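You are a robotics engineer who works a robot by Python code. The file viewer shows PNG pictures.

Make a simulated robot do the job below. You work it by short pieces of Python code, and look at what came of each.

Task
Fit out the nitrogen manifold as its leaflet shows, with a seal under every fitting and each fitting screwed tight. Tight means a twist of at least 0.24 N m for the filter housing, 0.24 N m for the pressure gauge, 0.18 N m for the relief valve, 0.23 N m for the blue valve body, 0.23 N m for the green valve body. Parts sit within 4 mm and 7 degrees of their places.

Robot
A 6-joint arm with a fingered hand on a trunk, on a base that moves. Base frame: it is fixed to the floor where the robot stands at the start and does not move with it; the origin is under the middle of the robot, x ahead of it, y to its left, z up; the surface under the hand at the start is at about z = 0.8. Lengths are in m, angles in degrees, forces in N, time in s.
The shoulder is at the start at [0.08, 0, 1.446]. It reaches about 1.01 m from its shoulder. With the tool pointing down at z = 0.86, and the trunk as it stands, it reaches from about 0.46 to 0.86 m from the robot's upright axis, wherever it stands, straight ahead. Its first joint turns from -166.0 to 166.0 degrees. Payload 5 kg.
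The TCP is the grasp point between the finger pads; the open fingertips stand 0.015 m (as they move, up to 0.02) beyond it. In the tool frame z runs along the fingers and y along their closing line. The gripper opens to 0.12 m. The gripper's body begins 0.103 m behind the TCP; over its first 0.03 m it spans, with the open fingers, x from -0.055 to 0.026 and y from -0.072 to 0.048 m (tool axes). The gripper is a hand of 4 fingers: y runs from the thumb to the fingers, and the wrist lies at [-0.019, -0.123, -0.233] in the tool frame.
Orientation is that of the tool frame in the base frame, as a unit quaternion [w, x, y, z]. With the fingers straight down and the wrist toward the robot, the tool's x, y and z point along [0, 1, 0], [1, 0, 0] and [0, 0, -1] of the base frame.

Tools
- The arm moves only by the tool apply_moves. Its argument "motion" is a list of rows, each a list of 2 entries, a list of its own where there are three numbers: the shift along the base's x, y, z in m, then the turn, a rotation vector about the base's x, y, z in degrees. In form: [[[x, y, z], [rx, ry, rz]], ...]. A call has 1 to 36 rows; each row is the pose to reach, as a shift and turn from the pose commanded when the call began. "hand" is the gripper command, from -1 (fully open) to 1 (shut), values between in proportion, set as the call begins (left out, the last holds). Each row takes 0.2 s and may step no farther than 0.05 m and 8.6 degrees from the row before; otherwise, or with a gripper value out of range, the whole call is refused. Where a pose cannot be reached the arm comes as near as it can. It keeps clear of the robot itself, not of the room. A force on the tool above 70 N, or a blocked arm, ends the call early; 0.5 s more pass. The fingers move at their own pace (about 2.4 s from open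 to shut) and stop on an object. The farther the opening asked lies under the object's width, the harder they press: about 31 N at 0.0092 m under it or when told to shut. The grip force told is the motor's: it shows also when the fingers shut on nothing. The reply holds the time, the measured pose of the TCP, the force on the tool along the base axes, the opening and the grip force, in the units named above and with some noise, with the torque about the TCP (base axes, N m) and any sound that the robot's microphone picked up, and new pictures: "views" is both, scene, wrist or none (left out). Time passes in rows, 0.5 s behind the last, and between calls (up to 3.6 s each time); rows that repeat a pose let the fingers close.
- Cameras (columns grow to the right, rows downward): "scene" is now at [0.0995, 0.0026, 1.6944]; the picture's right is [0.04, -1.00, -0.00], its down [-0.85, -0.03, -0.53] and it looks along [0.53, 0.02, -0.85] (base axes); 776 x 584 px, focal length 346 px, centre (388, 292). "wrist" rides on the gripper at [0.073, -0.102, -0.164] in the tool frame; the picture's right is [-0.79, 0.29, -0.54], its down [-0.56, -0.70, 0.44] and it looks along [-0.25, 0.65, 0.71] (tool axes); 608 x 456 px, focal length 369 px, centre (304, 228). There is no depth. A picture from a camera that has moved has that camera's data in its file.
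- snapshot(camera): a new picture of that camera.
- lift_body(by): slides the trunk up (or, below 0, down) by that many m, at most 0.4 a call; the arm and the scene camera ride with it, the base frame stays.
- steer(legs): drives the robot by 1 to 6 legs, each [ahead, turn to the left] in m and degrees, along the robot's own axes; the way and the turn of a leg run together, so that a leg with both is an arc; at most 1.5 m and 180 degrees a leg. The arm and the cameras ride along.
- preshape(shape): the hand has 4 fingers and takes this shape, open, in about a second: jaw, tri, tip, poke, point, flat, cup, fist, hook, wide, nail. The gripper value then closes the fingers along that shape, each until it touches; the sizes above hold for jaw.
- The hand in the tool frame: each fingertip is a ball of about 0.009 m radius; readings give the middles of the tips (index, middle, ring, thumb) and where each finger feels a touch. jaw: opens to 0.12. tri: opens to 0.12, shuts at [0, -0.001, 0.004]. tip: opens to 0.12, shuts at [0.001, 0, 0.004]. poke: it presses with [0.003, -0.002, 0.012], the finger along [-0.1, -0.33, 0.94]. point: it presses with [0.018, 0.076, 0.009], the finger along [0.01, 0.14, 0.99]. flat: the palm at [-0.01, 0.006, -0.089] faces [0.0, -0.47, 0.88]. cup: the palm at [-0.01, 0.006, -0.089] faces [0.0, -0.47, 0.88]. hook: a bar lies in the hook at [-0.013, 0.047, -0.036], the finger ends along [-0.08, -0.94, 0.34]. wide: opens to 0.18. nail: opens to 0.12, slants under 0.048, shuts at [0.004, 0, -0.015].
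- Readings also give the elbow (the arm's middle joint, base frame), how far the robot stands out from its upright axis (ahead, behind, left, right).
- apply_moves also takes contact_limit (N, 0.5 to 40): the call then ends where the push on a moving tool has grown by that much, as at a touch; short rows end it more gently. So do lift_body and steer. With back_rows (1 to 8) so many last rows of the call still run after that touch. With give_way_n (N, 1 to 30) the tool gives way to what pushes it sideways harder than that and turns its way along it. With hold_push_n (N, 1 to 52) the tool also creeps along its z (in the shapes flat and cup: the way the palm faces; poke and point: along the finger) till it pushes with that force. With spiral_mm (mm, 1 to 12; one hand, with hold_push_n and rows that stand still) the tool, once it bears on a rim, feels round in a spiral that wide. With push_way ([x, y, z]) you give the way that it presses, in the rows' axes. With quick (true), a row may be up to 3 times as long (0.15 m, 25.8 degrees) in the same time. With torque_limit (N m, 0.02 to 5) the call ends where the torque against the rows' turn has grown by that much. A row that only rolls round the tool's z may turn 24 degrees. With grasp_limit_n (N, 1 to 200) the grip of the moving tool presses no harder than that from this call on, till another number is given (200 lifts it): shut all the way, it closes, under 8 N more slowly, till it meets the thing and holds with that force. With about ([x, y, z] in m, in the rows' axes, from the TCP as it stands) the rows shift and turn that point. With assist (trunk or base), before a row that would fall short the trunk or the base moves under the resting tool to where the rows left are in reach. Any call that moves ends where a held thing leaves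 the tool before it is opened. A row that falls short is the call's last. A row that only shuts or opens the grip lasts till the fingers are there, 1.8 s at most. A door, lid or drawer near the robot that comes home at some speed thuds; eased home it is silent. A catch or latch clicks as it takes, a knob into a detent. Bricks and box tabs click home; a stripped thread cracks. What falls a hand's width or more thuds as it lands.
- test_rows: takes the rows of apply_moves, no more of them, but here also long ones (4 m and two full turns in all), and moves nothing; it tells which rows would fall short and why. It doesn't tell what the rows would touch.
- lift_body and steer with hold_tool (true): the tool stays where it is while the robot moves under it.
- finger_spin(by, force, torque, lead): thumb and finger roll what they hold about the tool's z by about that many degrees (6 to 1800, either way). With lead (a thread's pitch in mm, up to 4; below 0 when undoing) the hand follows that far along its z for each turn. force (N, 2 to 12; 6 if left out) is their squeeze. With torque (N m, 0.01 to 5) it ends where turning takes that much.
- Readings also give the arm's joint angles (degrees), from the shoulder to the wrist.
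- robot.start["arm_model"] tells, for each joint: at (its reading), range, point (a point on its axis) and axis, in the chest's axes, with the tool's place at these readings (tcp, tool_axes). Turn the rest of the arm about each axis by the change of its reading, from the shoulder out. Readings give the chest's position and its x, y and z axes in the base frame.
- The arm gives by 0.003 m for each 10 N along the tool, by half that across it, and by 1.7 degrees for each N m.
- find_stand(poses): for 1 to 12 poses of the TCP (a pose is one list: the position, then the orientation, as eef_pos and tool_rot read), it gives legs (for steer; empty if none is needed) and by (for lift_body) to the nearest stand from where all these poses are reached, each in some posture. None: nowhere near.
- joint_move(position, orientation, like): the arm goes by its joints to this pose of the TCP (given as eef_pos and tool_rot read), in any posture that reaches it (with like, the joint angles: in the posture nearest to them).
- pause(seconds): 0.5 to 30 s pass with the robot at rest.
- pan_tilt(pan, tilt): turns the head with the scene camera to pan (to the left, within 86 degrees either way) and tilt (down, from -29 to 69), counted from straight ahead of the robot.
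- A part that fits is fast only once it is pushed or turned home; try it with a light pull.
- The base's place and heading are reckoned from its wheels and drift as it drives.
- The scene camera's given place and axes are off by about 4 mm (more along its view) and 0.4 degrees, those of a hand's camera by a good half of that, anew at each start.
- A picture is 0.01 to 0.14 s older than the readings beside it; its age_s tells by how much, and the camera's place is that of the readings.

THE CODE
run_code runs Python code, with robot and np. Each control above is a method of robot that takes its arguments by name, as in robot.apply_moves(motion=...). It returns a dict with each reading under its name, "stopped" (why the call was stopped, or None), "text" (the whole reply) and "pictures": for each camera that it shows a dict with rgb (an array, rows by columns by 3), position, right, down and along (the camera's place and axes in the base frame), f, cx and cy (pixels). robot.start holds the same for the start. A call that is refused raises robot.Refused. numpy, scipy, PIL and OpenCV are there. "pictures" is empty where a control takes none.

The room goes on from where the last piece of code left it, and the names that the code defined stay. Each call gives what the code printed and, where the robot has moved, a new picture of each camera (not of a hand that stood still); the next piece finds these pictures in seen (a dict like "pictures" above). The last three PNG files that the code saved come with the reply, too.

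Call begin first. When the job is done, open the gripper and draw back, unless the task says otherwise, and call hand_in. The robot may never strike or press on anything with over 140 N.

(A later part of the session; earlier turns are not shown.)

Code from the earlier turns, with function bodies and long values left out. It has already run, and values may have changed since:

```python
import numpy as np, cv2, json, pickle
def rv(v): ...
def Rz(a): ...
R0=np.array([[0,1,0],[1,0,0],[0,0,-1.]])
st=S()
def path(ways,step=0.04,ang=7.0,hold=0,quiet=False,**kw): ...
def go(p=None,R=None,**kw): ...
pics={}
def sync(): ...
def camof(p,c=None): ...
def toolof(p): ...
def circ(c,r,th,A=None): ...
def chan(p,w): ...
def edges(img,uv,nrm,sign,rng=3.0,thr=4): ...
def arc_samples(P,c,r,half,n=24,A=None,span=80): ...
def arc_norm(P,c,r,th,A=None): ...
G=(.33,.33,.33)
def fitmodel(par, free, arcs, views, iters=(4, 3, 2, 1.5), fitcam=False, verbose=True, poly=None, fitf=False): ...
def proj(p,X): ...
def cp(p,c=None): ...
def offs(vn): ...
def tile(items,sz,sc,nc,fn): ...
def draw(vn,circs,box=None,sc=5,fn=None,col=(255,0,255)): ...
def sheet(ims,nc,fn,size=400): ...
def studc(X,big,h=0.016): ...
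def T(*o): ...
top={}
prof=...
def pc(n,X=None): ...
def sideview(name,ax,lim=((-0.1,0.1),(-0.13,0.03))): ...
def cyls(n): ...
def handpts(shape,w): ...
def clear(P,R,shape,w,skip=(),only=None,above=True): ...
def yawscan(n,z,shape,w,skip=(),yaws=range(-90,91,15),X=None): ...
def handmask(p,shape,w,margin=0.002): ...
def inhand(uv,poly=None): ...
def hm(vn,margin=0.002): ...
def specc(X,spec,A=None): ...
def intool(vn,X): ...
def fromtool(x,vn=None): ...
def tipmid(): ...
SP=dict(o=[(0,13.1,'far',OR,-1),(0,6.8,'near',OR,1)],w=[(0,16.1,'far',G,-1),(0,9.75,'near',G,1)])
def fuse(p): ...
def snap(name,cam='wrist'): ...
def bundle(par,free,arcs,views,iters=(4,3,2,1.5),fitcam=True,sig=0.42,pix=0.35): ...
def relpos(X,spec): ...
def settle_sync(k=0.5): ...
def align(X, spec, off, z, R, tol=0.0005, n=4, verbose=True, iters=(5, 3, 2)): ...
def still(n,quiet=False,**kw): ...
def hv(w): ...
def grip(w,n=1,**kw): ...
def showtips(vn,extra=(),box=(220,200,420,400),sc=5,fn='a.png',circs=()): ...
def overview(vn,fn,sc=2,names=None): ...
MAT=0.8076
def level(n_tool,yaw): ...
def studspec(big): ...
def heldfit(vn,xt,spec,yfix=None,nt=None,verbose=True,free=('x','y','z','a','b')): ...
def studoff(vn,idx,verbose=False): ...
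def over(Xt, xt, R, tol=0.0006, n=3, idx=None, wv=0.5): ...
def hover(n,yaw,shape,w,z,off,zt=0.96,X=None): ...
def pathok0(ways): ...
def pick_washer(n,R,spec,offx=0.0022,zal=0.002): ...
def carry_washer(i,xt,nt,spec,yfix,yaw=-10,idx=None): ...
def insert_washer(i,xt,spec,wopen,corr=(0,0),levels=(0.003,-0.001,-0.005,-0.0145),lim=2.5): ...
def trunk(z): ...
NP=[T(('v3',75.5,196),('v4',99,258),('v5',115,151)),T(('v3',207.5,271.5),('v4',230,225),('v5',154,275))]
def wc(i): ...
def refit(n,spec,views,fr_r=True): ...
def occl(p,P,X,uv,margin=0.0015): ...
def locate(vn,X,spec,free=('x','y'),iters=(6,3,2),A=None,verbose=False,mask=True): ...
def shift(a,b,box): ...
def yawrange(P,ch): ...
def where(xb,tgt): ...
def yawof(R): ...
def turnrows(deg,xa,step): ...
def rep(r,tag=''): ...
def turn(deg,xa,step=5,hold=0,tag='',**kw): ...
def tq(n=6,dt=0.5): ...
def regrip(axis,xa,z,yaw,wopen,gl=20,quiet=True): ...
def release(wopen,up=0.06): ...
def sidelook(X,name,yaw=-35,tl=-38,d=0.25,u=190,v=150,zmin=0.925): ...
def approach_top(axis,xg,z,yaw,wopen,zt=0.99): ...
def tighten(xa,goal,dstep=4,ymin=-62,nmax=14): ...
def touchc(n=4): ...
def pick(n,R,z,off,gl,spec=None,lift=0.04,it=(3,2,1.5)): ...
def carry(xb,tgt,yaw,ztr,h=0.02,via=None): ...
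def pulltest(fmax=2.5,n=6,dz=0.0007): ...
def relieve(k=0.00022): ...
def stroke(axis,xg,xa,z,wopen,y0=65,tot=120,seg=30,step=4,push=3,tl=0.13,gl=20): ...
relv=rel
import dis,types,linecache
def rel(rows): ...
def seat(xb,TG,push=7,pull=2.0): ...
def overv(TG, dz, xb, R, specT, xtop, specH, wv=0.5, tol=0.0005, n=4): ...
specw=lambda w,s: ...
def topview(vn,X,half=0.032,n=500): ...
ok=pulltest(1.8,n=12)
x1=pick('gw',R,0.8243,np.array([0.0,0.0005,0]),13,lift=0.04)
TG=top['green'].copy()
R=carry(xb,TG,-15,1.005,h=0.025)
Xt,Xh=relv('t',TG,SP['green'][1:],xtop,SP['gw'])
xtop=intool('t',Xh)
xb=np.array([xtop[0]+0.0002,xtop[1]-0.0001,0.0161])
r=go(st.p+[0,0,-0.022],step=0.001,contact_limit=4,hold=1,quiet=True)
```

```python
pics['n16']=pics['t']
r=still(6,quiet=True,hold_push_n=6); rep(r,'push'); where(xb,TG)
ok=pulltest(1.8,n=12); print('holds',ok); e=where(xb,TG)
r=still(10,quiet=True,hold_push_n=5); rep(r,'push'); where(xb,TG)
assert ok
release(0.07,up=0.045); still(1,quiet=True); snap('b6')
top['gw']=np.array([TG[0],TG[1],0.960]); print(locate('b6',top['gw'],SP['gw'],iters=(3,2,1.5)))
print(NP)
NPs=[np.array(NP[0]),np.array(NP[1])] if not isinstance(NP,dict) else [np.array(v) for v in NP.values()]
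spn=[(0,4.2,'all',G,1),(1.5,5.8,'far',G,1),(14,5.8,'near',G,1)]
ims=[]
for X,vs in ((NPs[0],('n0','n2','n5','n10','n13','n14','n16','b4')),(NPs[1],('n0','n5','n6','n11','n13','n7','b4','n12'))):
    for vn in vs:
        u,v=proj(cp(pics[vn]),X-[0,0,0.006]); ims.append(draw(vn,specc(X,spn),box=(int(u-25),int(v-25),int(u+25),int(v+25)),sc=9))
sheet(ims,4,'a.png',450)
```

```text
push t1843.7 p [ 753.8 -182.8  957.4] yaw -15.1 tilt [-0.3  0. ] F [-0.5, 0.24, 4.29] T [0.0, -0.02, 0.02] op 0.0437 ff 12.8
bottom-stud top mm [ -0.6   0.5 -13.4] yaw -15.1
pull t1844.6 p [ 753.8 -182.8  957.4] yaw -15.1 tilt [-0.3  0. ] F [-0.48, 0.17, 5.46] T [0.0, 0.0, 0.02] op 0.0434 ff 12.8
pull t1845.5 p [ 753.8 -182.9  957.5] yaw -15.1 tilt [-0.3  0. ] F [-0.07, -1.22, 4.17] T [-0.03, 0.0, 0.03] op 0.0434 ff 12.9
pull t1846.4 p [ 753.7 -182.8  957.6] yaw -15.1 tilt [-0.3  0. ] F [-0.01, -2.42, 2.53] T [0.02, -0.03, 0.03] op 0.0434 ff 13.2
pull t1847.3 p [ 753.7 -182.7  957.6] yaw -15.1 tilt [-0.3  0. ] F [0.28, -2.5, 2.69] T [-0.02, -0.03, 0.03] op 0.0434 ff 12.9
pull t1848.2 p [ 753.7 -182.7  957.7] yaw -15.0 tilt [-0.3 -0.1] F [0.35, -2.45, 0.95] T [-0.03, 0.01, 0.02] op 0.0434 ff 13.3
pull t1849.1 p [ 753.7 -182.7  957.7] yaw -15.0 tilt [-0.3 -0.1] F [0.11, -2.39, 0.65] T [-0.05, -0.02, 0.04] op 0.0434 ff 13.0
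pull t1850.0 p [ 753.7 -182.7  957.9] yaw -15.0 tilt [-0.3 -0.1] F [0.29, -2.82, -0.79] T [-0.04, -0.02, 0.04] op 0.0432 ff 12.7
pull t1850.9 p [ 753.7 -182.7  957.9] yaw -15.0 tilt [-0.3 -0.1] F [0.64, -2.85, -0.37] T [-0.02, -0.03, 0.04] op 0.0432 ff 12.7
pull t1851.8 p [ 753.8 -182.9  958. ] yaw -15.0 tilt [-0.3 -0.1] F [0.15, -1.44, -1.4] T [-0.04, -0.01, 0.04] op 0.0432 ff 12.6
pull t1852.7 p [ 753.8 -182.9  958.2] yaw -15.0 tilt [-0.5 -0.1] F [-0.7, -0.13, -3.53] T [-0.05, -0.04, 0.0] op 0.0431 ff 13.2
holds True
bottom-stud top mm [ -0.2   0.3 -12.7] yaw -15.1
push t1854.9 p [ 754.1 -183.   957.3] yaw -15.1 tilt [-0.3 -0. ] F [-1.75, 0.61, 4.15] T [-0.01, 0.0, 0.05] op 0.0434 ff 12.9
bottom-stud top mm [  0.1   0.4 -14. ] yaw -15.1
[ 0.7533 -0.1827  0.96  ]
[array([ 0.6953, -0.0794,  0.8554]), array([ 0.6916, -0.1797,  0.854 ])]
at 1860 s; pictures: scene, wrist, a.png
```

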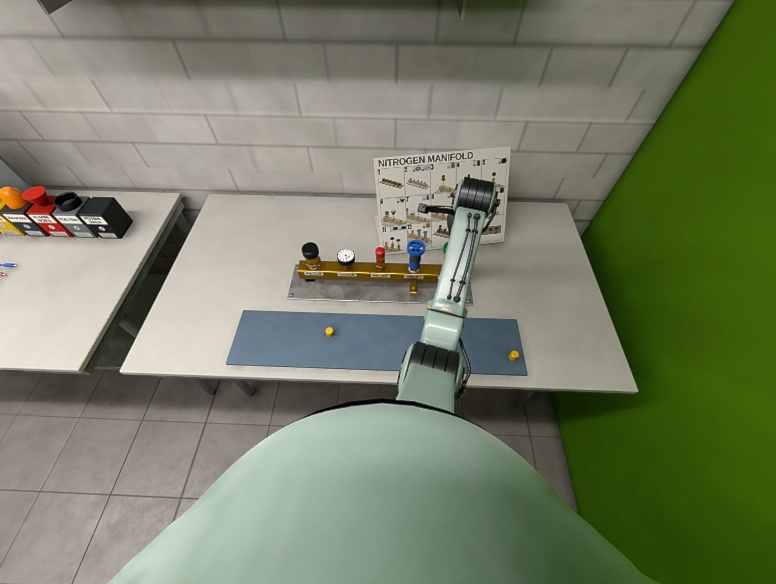

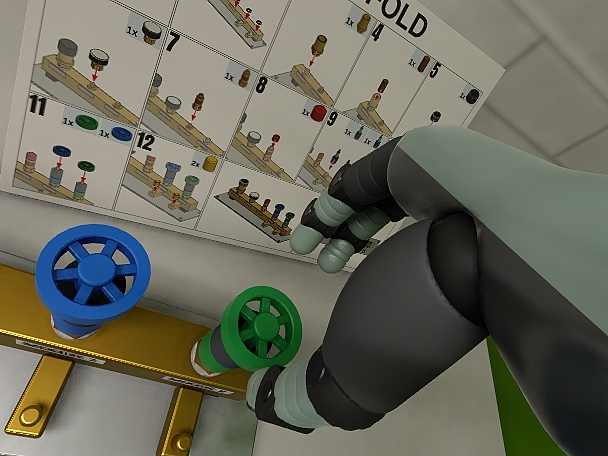

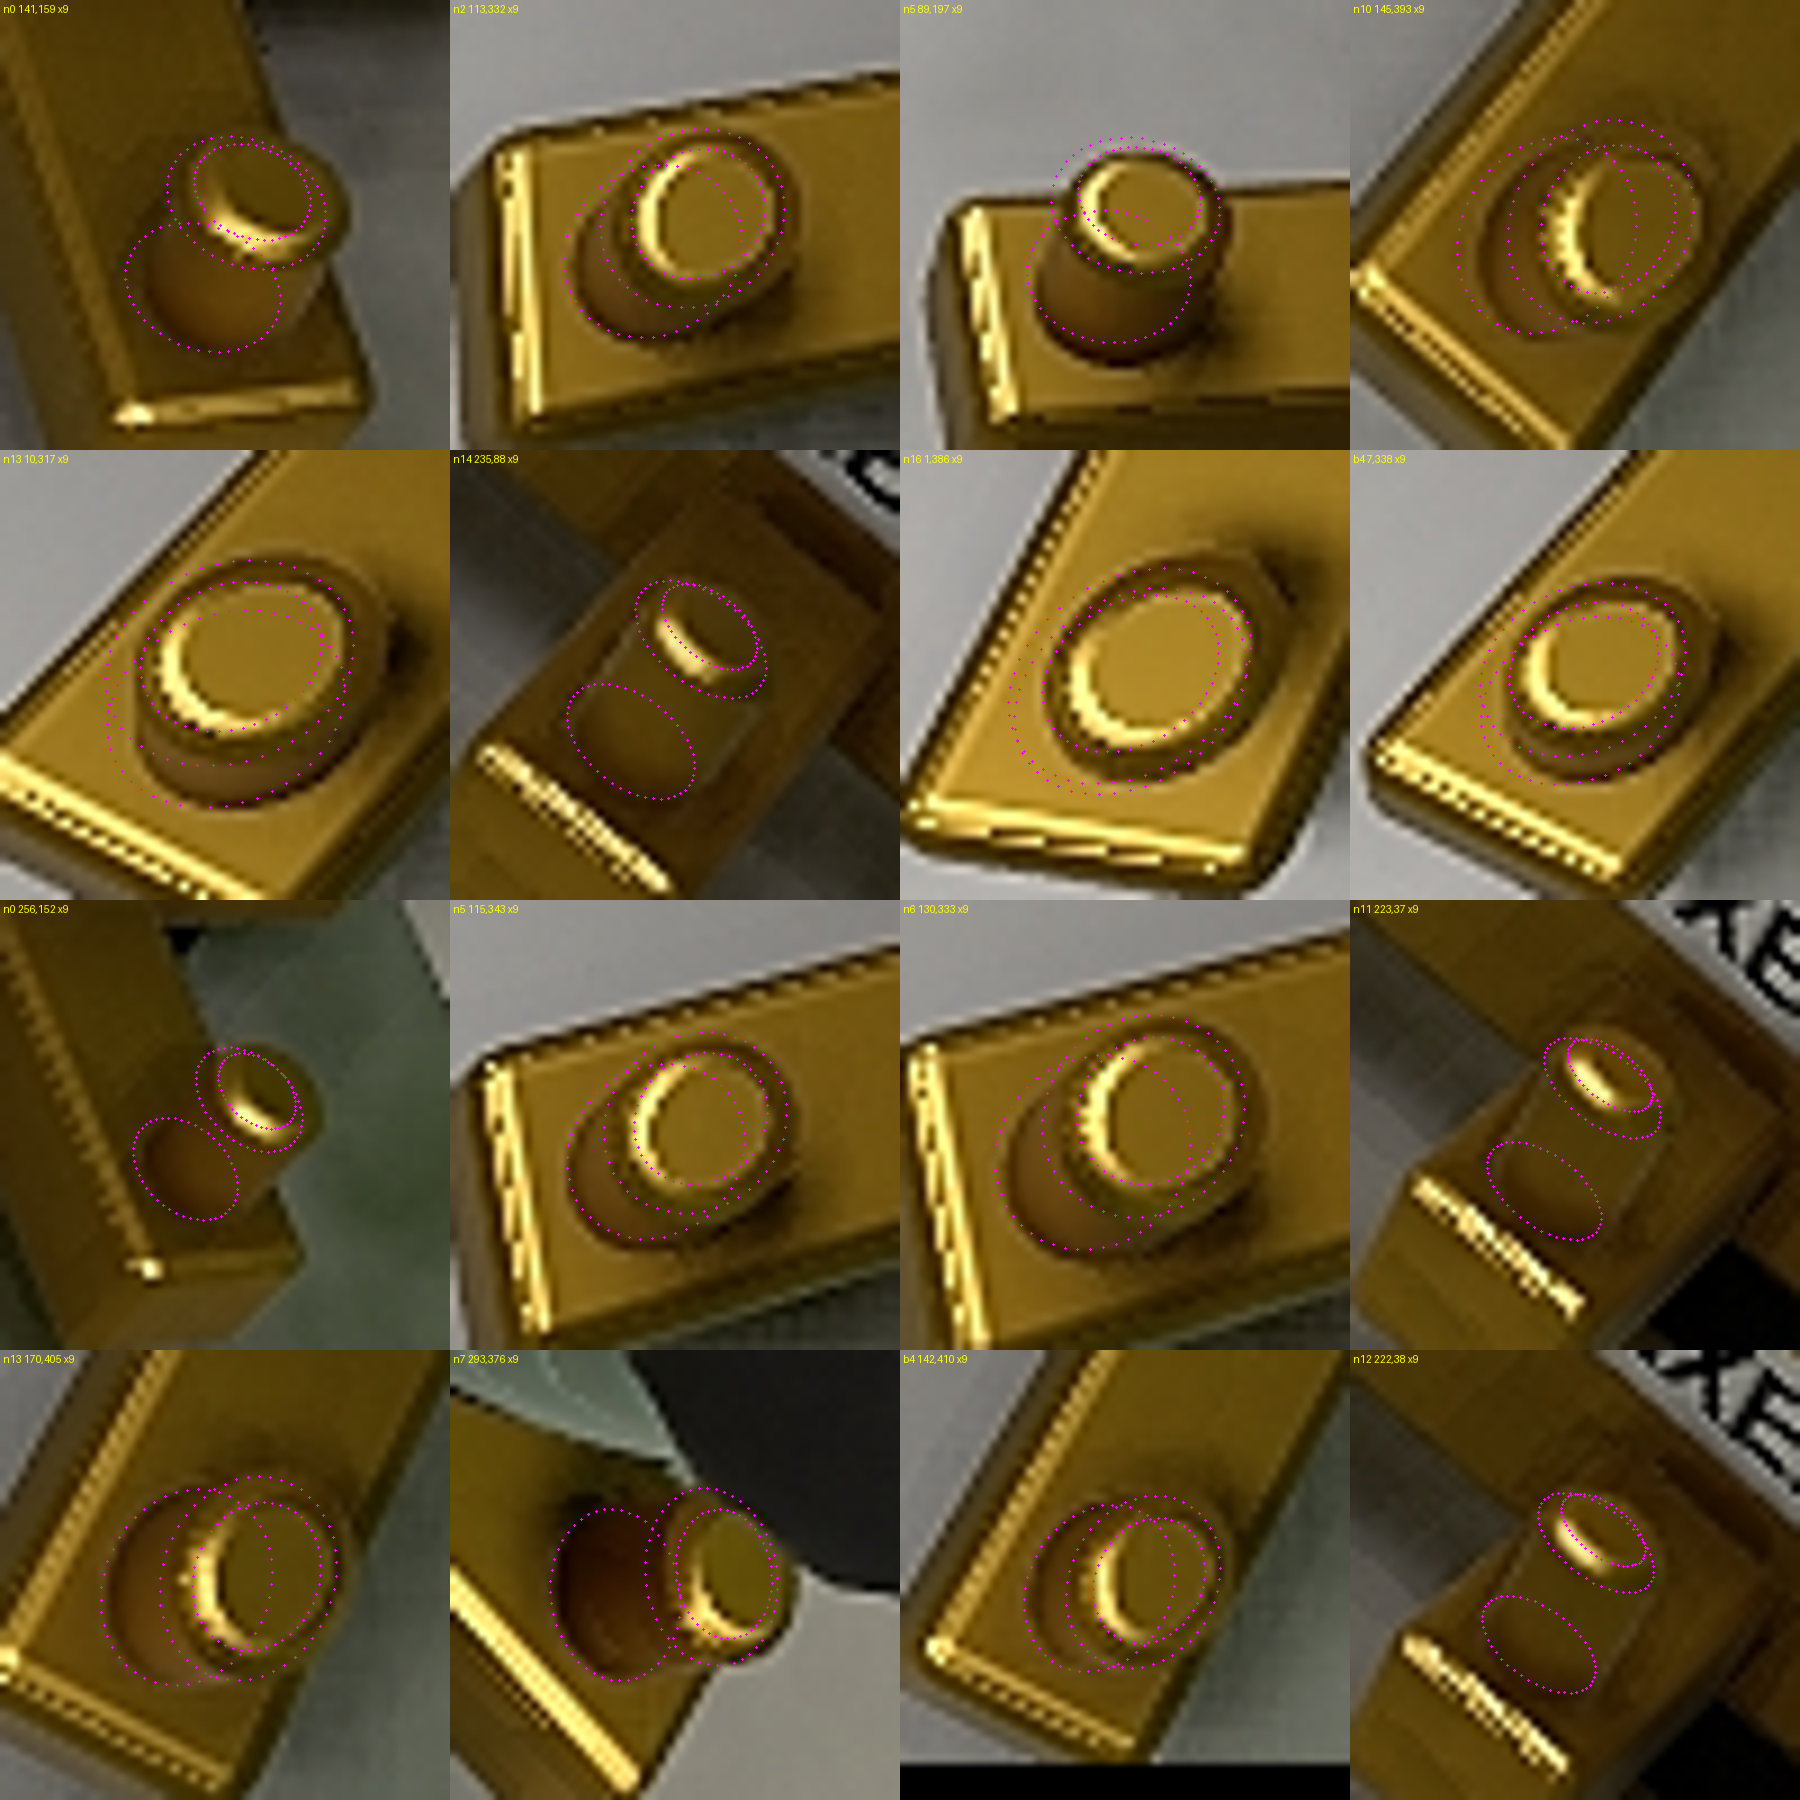

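```python
top['n1']=np.array([0.6960,-0.0806,0.855]); top['n2']=np.array([0.6917,-0.1805,0.855])
prof['n1']=prof['n2']=[(0,4.2),(1.5,6),(14,6)]
spn=[(14,6.0,'near',G,1)]
V={'n1':('n0','n2','n5','n10','n13','n14','n16','b4'),'n2':('n0','n5','n6','n11','n13','n7','b4','n12')}
ims=[]
for n in ('n1','n2'):
    X=top[n]
    for vn in V[n]:
        u,v=proj(cp(pics[vn]),X-[0,0,0.006]); ims.append(draw(vn,specc(X,[(0,4.0,'all',G,1),(1.8,6.0,'far',G,1),(14,6.0,'near',G,1)]),box=(int(u-25),int(v-25),int(u+25),int(v+25)),sc=9))
        try: print(n,vn,((locate(vn,X,spn,iters=(2,1.5))-X)*1000).round(1))
        except Exception as e: print(n,vn,'fail')
sheet(ims,4,'a.png',450)
```

```text
n1 n0 [-1.4 -0.2  0. ]
n1 n2 [-0.   0.6  0. ]
n1 n5 [-0.3 -0.8  0. ]
n1 n10 [-0.2 -0.5  0. ]
n1 n13 [ 0.1 -0.   0. ]
n1 n14 fail
n1 n16 [ 0.3 -0.3  0. ]
n1 b4 [ 0.2 -0.1  0. ]
n2 n0 [-1.5  0.6  0. ]
n2 n5 [-0.3 -0.2  0. ]
n2 n6 [ 0.2 -0.3  0. ]
n2 n11 fail
n2 n13 [-0.   0.5  0. ]
n2 n7 [0.  0.7 0. ]
n2 b4 [0.2 0.6 0. ]
n2 n12 fail
at 1860 s; pictures: a.png
```

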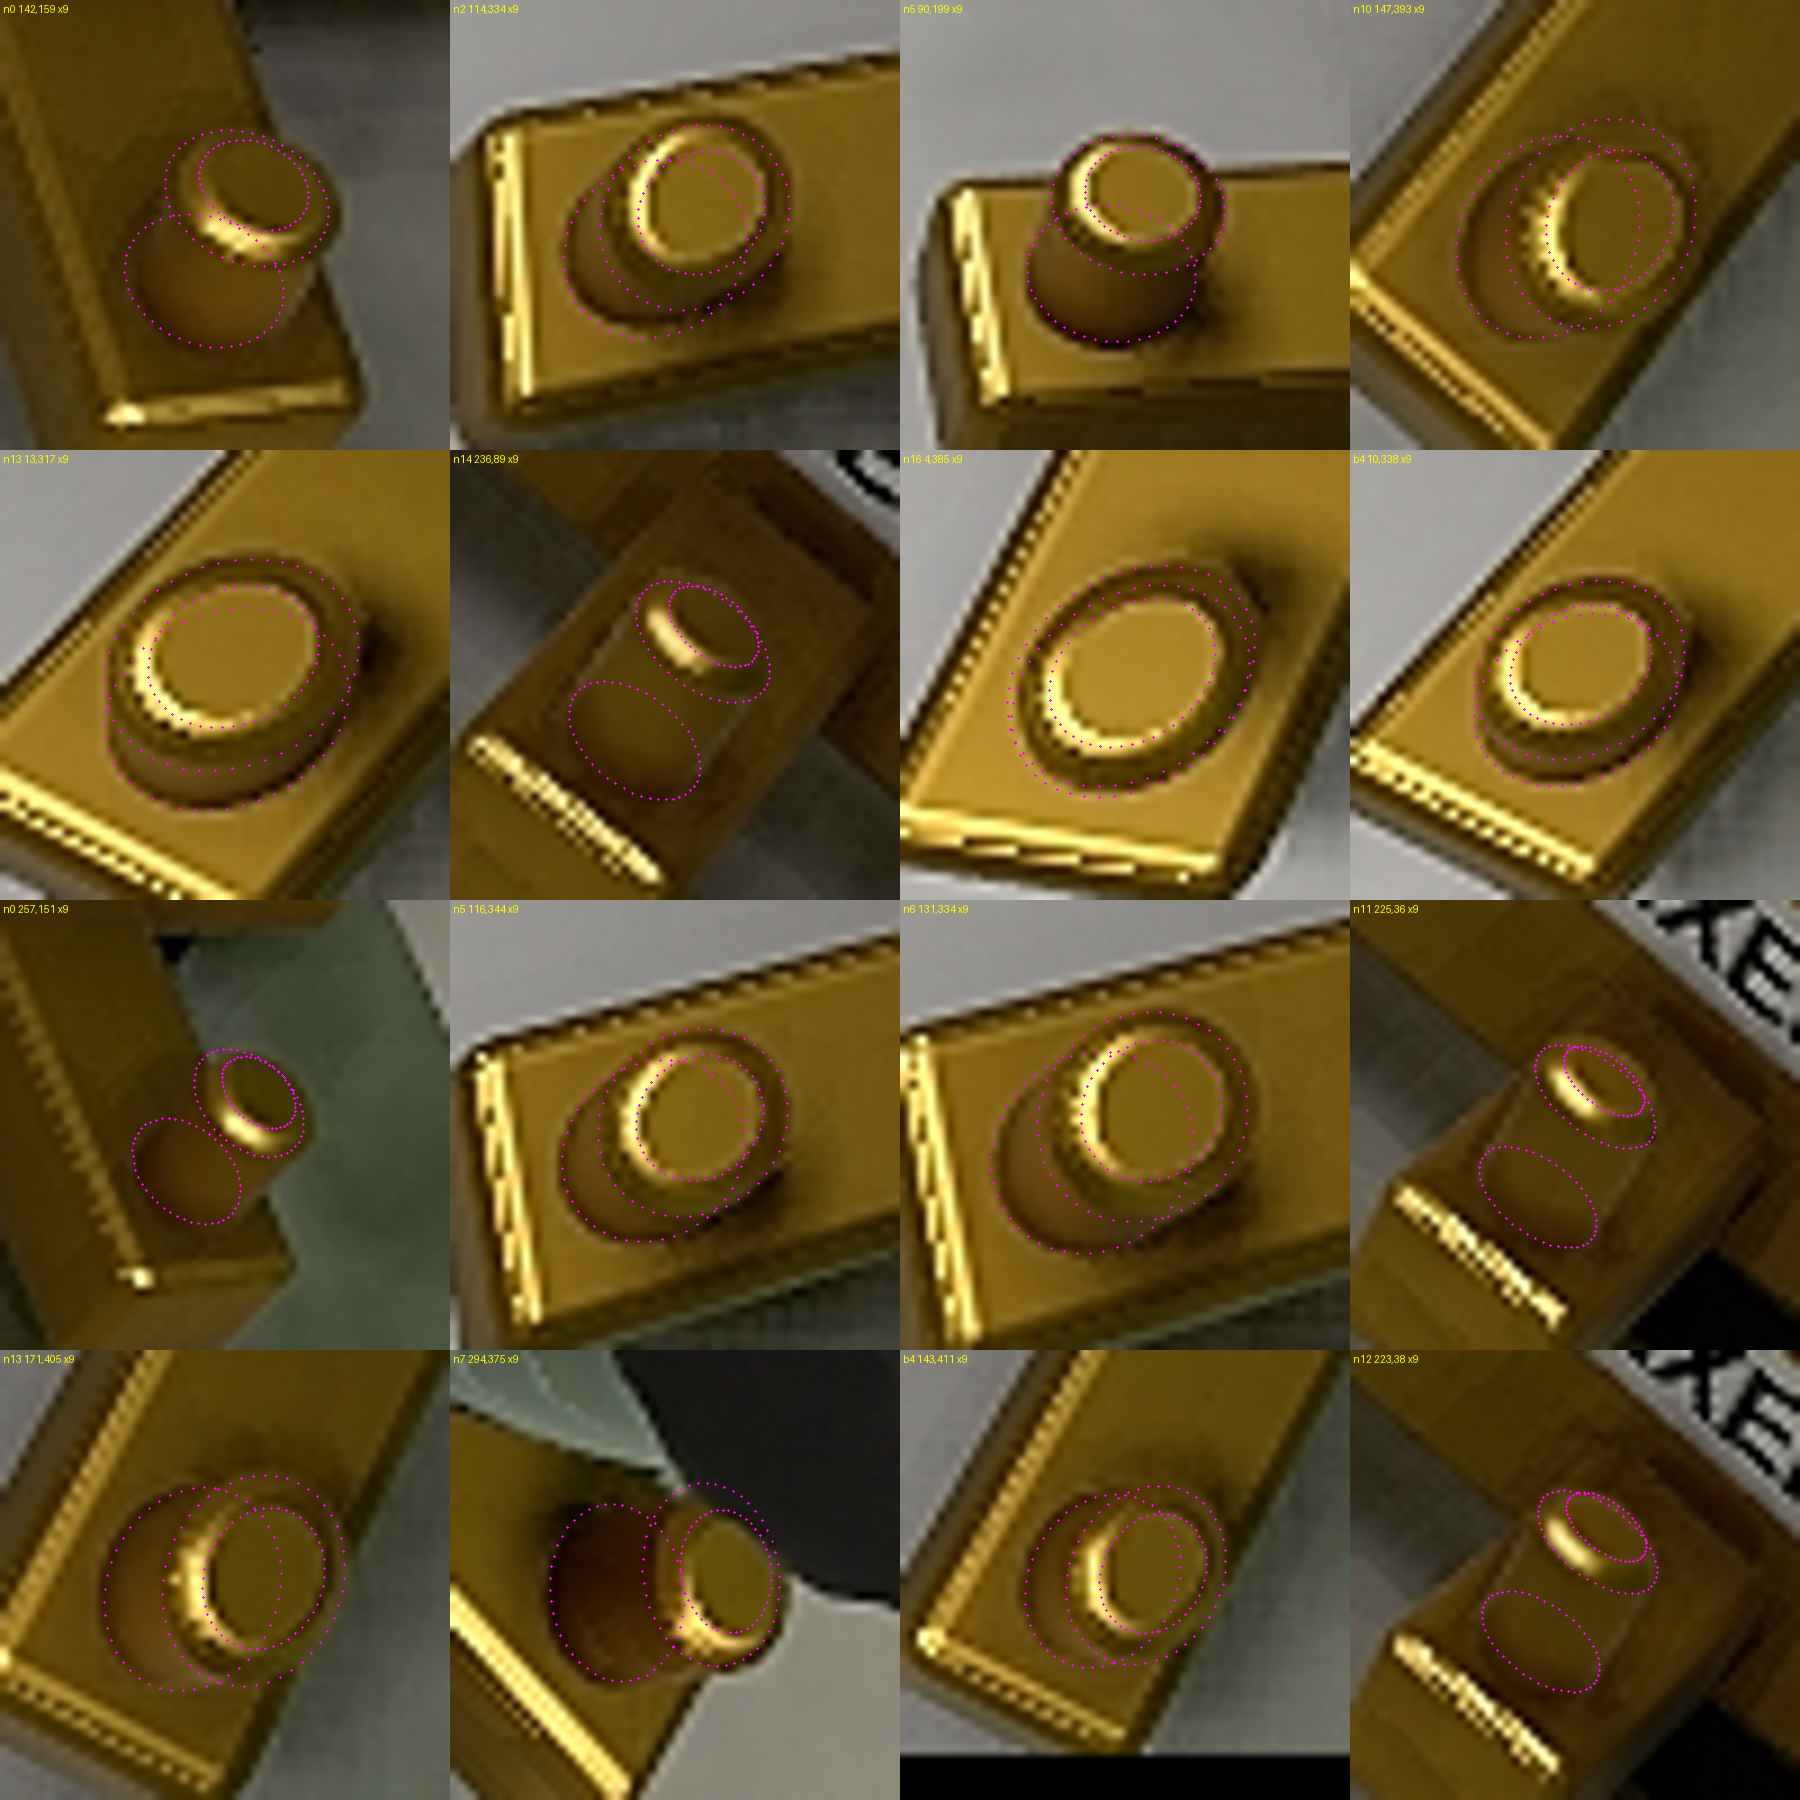

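```python
top['n1']=np.array([0.6960,-0.0807,0.855]); top['n2']=np.array([0.6917,-0.1803,0.855])
YB=(0.4,0.4,-0.8)
top['y1']=np.array([0.5680,0.1560,0.828])
spy=[(1.5,10.7,'far',YB,-1),(20,10.7,'near',YB,-1)]
X1,s1=refit('y1',spy,['p1','p2','c1','c2','c5','c8','n1']); print(X1,s1)
ims=[]
for vn in ('p1','c2','c8','n1','n15'):
    u,v=proj(cp(pics[vn]),X1-[0,0,0.01]); ims.append(draw(vn,specc(X1,s1),box=(int(u-37),int(v-37),int(u+37),int(v+37)),sc=6))
for vn in ('p6','p7','n3','n4','n7','n12','n11'):
    u,v=proj(cp(pics[vn]),top['y2']-[0,0,0.01]); ims.append(draw(vn,specc(top['y2'],s1),box=(int(u-37),int(v-37),int(u+37),int(v+37)),sc=6))
sheet(ims,4,'a.png',444)
def Rl(yaw,lean): return Rz(yaw)@R0@rv([0,lean,0])
for lean in (0,6,-6,10):
    Rr=Rl(-92,lean); print(lean,'tool z',Rr[:,2].round(3),[ (round(c[0]*1000),c[1]) for c in [clear(top[n]+[0,0,0.003],Rr,'tri',0.04,only=['bw','gw','sl1','sl2','blue','green','red'],above=False) for n in ('n1','n2')]])
```

```text
n 356 med 0.045 {'x': '568.4(0.27)', 'y': '157.6(0.18)', 'z': '829.1(0.51)', 'r0': '10.2(0.06)', 'r1': '10.1(0.06)', 'd1': '21.7(0.20)'}
[ 0.7648 -0.6418  1.5005] [-0.0981 -0.2405 -0.1095] [2.5  2.5  2.5  0.25 0.25 0.25]
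off rms [0.2298 0.254  0.1664]
[0.5684 0.1576 0.8291] [(1.5, np.float64(10.24), 'far', (0.4, 0.4, -0.8), -1), (np.float64(21.7), np.float64(10.15), 'near', (0.4, 0.4, -0.8), -1)]
0 tool z [ 0.  0. -1.] [(19, 'bw'), (20, 'gw')]
6 tool z [ 0.104 -0.004 -0.995] [(28, 'bw'), (28, 'gw')]
-6 tool z [-0.104  0.004 -0.995] [(11, 'bw'), (11, 'gw')]
10 tool z [ 0.174 -0.006 -0.985] [(34, 'blue'), (34, 'green')]
at 1860 s; pictures: a.png
```

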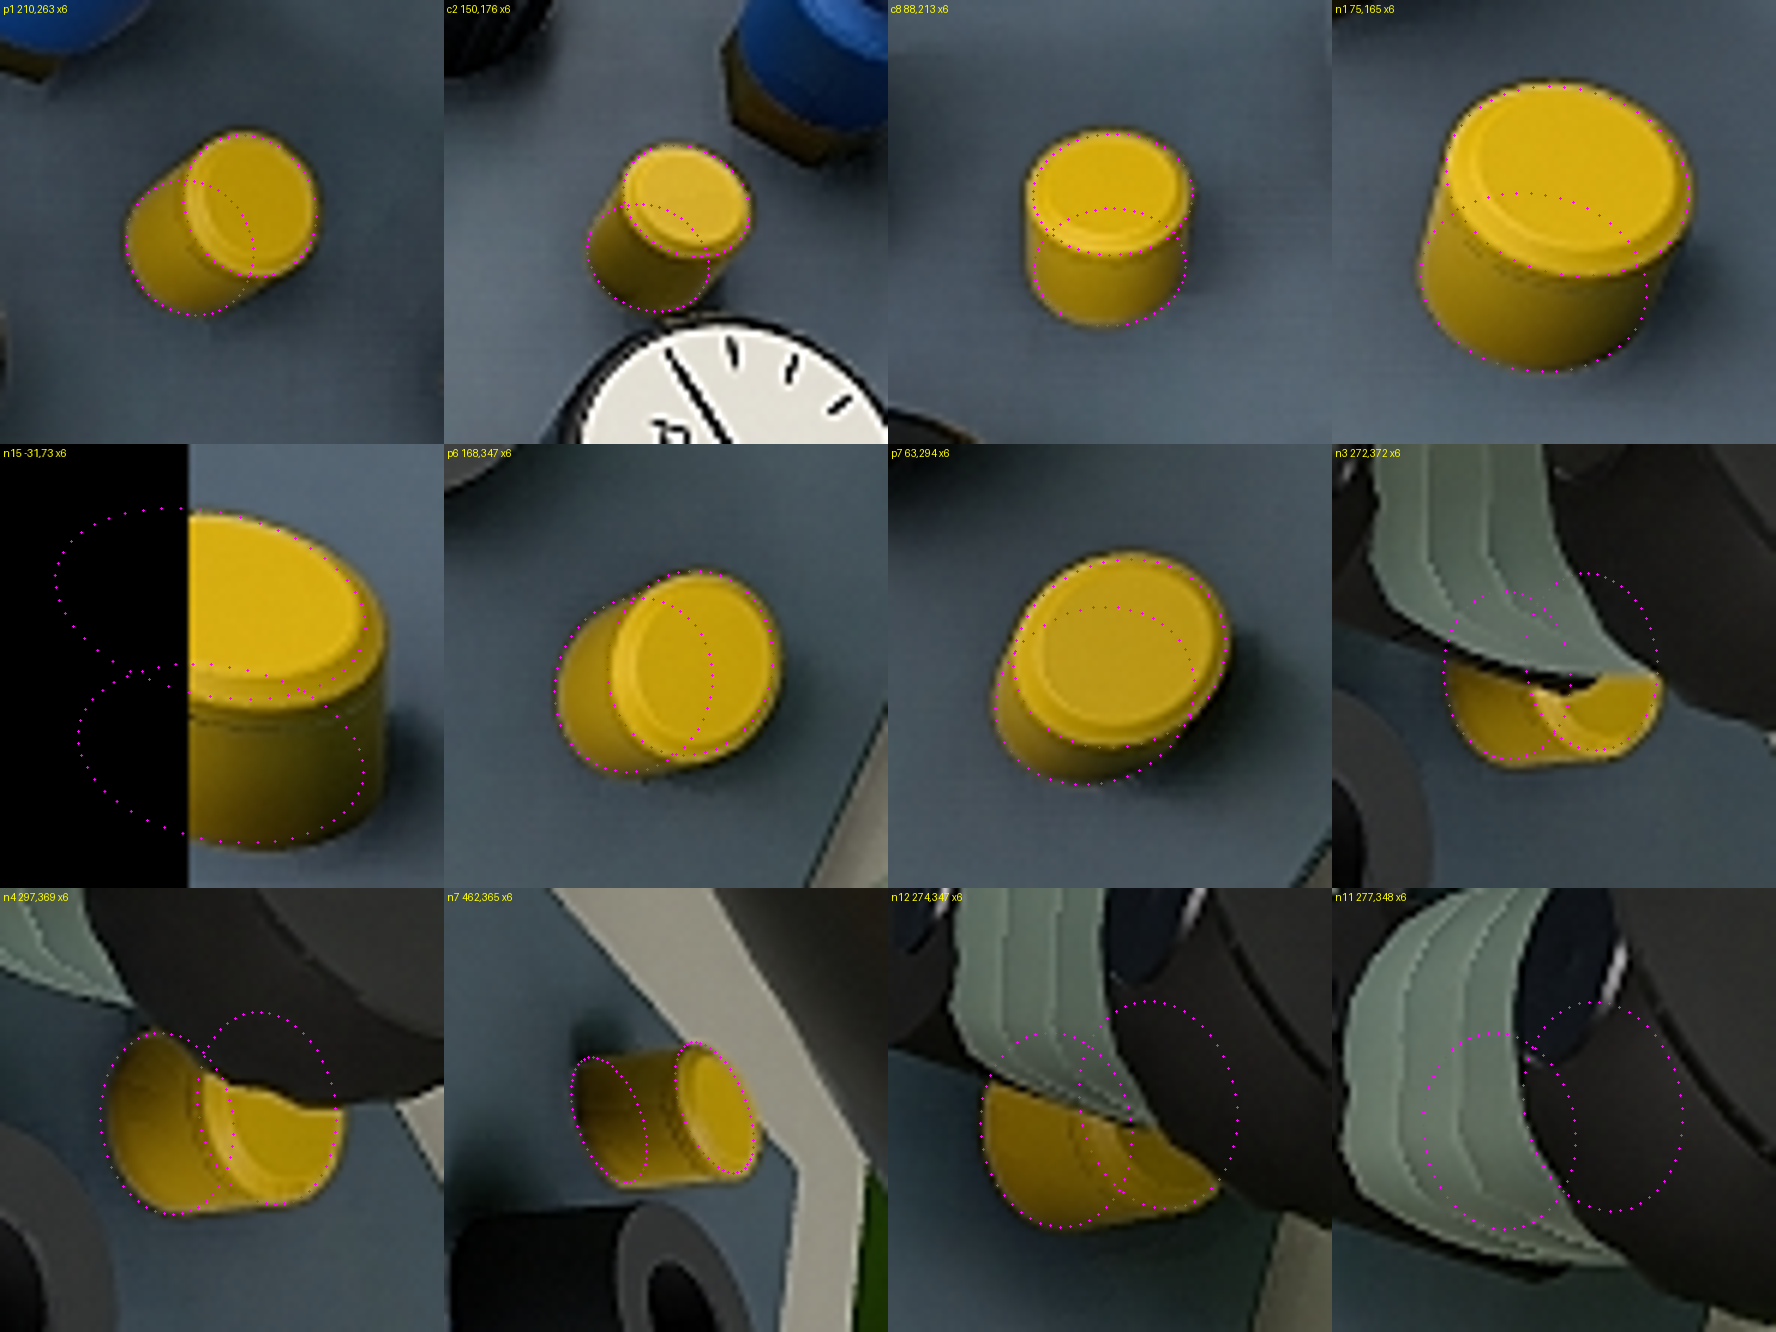

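```python
X2,s2=refit('y2',s1,['p6','p7','n7','n4']); print(X2,s2)
top['y1']=np.array([X1[0],X1[1],0.829]); top['y2']=np.array([X2[0],X2[1],0.829]); SP['y1']=SP['y2']=[(1.4,10.25,'far',YB,-1),(21.5,10.15,'near',YB,-1)]
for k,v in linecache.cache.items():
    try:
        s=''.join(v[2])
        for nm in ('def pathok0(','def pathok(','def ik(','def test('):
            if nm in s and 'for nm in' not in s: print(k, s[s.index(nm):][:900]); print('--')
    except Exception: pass
for n in ('n1','n2'):
    Rr=Rl(-92,5)
    print(n,pathok0([([0.66,top[n][1],1.0],Rl(-50,5)),([0.66,top[n][1],0.92],Rr),(top[n]+[0,0,0.04],Rr),(top[n]+[0,0,0.0],Rr)]))
```

```text
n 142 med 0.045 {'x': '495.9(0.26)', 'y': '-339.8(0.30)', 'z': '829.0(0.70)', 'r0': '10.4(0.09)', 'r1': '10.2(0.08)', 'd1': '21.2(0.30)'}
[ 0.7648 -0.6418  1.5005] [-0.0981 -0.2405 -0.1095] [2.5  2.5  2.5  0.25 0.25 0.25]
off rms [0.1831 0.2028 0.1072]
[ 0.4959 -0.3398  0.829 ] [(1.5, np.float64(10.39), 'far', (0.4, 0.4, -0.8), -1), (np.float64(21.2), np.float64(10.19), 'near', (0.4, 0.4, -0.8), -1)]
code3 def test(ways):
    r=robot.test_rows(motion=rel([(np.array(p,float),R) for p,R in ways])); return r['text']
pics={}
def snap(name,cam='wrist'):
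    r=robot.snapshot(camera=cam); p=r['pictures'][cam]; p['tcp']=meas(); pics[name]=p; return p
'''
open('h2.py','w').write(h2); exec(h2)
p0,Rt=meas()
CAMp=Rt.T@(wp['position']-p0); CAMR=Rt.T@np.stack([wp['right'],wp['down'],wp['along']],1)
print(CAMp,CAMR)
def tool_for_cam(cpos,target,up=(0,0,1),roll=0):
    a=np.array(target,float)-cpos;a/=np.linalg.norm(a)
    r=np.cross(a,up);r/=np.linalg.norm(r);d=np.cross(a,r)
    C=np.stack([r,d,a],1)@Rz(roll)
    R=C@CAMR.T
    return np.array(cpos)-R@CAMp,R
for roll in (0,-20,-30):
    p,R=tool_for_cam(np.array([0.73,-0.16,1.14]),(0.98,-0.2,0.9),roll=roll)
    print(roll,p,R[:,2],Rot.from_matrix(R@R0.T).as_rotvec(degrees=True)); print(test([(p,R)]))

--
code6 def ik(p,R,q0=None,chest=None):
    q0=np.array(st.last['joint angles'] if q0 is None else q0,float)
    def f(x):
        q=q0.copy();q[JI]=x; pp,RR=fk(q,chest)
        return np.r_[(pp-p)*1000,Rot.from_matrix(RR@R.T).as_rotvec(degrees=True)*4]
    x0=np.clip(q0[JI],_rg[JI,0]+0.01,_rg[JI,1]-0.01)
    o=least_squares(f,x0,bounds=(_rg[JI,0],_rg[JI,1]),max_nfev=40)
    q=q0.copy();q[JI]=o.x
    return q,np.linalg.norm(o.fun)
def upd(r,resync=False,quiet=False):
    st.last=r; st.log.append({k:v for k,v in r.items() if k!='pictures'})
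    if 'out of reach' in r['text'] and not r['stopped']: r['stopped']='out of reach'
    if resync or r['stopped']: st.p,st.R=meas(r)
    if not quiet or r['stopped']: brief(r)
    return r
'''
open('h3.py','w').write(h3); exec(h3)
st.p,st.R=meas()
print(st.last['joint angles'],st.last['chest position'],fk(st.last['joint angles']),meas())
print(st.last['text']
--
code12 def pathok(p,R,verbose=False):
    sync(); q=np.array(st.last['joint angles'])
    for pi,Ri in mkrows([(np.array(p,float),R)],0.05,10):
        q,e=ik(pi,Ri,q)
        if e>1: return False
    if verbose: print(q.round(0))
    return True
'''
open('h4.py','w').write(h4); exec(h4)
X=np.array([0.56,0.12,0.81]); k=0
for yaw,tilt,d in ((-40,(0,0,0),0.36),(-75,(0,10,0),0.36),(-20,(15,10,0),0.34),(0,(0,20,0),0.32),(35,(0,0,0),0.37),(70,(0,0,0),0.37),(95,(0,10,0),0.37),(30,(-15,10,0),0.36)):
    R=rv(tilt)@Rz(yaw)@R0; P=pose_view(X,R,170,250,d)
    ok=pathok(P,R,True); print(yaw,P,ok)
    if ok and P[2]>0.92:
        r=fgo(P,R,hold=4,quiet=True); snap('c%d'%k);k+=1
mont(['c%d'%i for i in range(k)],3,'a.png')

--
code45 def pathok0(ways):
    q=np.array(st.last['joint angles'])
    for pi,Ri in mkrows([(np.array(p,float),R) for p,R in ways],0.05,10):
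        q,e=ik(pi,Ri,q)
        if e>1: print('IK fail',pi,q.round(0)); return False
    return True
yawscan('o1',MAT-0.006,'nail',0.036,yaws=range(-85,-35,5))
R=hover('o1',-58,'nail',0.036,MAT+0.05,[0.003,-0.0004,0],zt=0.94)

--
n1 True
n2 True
at 1860 s; pictures: none, as the robot has not moved
```

```python
def pickl(n,yaw,lean,w=0.038,gl=12,zt=1.0):
    R=Rl(yaw,lean); off=np.array([0,-0.0012,0.004]); X=top[n]; spec=SP[n]; P=X-R@off; z=MAT+0.0175
    if st.p[2]<zt: go([st.p[0],st.p[1],zt],step=0.025,quiet=True)
    grip(w,2)
    assert pathok0([([P[0],P[1],zt],R),([P[0],P[1],z],R)])
    r=go([P[0],P[1],zt],R,quiet=True); assert not r['stopped']
    r=go([P[0],P[1],0.865],R,step=0.02,hold=3,quiet=True); assert not r['stopped']
    Xn=align(X,spec,off,0.865,R,tol=0.0012,n=2,iters=(3,2,1.5)); assert Xn is not None
    r=go([st.p[0],st.p[1],st.p[2]-0.865+z+0.002],step=0.005,hold=2,contact_limit=3,quiet=True); assert not r['stopped']
    Xn=align(X,spec,off,z,R,tol=0.0007,n=3,iters=(3,2,1.5)); assert Xn is not None
    pics['g0']=pics['t']; x0=intool('g0',Xn); At=toolof(pics['g0'])[1].T
    r=still(7,hand=1.0,grasp_limit_n=gl,quiet=True); rep(r,'grip'); snap('g')
    r=go(st.p+[0,0,0.04],step=0.008,hold=2,quiet=True); rep(r,'lift'); snap('t')
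    ims=[]
    for vn in ('g0','g','t'):
        A=toolof(pics[vn])[1]@At
        x1=intool(vn,locate(vn,fromtool(x0,vn),spec,iters=(2.5,1.5),A=A)); print(vn,'top in tool',(x1*1000).round(1))
        ims.append(draw(vn,specc(fromtool(x1,vn),spec,A),box=(245,255,345,355),sc=6))
    sheet(ims,3,'b.png',600); touchc(); return x1,At
xtop,At=pickl('y2',-45,5)
```

```text
align 0 seen-model [ 0.1 -0.9  0. ] err [ 1.3 -0.8  3.1] [-0.13 -0.06  0.16]
  align 1 seen-model [-1.1  0.4  0. ] err [-0.3  0.8 -0. ] [-0.06 -0.07  0.22]
  align 0 seen-model [-0.9 -0.   0. ] err [-1.1  1.  -1.1] [-0.16 -0.09  0.24]
  align 1 seen-model [-0.5 -0.6  0. ] err [ 0.1 -0.2 -0.2] [-0.05 -0.02  0.16]
grip t1872.0 p [ 495.4 -341.3  825.5] yaw -45.1 tilt [3.5 3.5] F [0.11, 0.02, 0.23] T [0.0, 0.03, 0.01] op 0.0108 ff 9.9
lift t1873.5 p [ 495.2 -340.5  865.7] yaw -45.1 tilt [3.6 3.7] F [0.13, 0.44, -0.02] T [0.01, 0.02, 0.02] op 0.0104 ff 10.2
g0 top in tool [ 0.6 -1.  -3.7]
g top in tool [-1.8  0.  -3.9]
t top in tool [-1.8  0.  -3.9]
touch centre [-1.7 -0.6] r 9.9 z [3.8 5.2 2.9] F [0.14, 0.03, 0.14]
at 1876 s; pictures: scene, wrist, b.png
```

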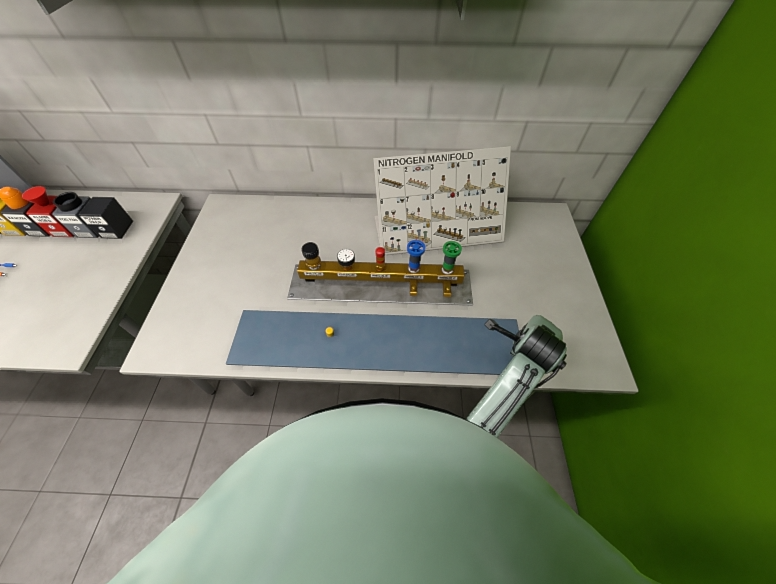

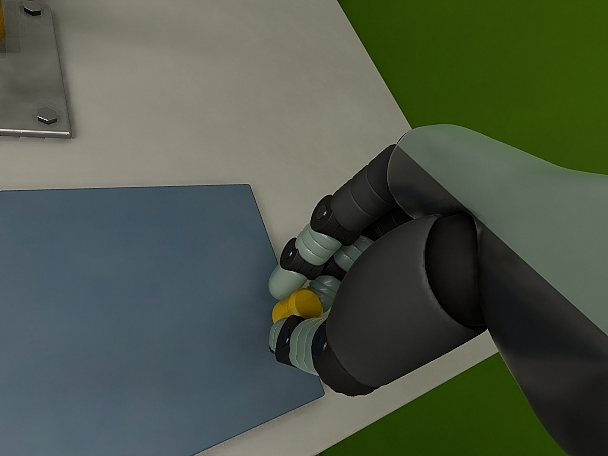

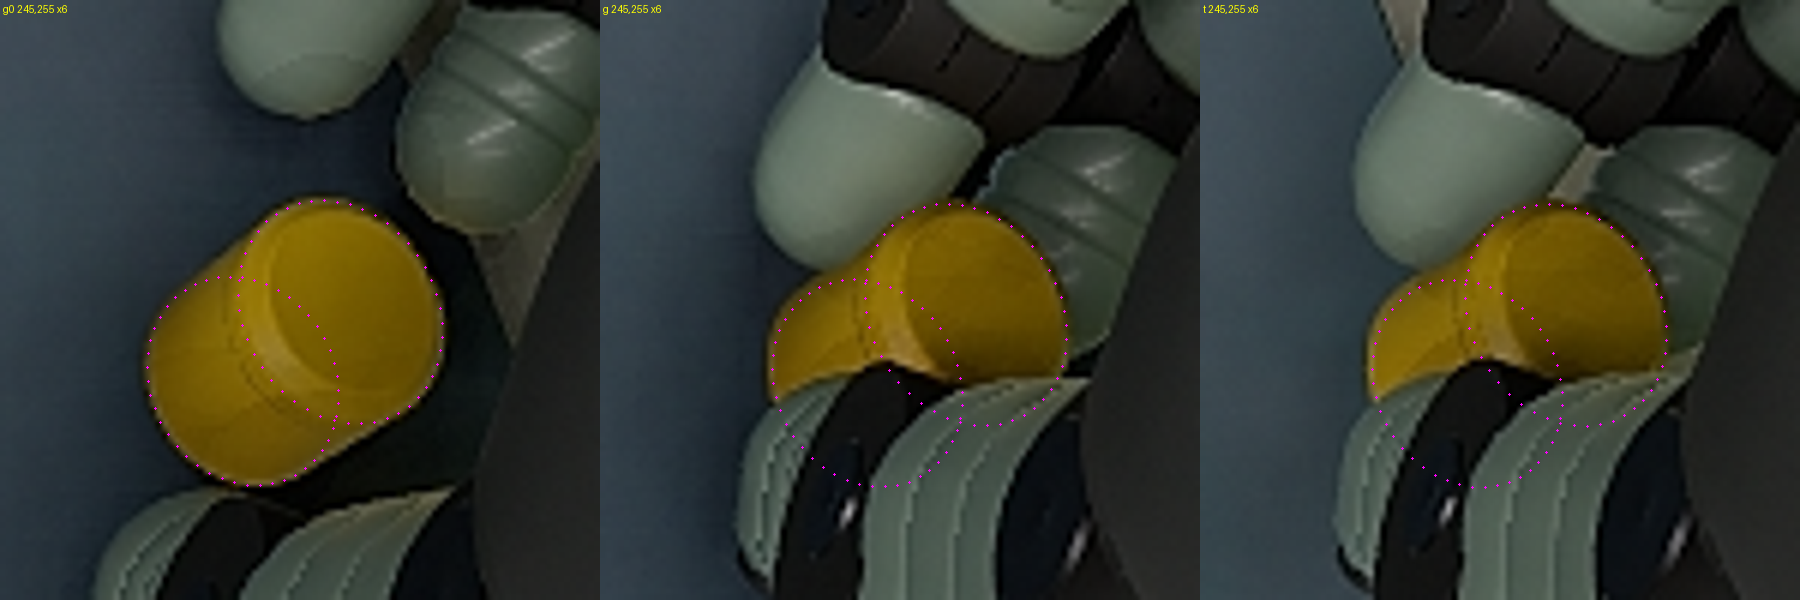

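```python
def capover(n,xtop,At,lean=5,yaw=-92):
    xb=xtop+At@np.array([0,0,-0.0214]); TG=top[n]; R=Rl(yaw,lean); P=TG+[0,0,0.022]-R@xb
    ways=[([st.p[0],st.p[1],0.91],st.R),([0.64,P[1],0.92],R),([0.66,P[1],P[2]],R)]
    assert pathok0(ways+[(P,R)])
    r=path(ways,step=0.025,ang=6,hold=1,quiet=True); assert not r['stopped']
    snap('t'); settle_sync(0.8)
    r=go(P,R,step=0.004,hold=2,contact_limit=3,quiet=True); assert not r['stopped']
    over(TG+[0,0,0.022],xb,R,n=2); return xb,TG,R
def capsee(TG,xtop,At):
    A=toolof(pics['t'])[1]@At; Xh=locate('t',fromtool(xtop,'t'),SP['y1'],iters=(2.5,1.5),A=A)
    print('cap top in tool',(intool('t',Xh)*1000).round(1),'cap-target',((Xh-TG)*1000).round(1))
    draw('t',specc(Xh,SP['y1'],A)+specc(TG,[(0,4.0,'all',G,1),(1.8,6.0,'far',G,1),(14,6.0,'near',G,1)]),box=(220,270,340,390),sc=8,fn='a.png'); return intool('t',Xh)
xb,TG,R=capover('n2',xtop,At); x_=capsee(TG,xtop,At)
```

```text
over 0 vis [0. 0. 0.] err [-0.3 -1.2  0.1] [-0.02  0.08 -0.12]
  over 1 vis [0. 0. 0.] err [-0.3 -1.2  0.3] [-0.02  0.09 -0.12]
  over 2 vis [0. 0. 0.] err [-0.6  0.9  0.7] [-0.11 -0.05 -0.06]
cap top in tool [-0.7  0.6 -3.8] cap-target [ 1.7 -1.5 42.7]
at 1882 s; pictures: scene, wrist, a.png
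```

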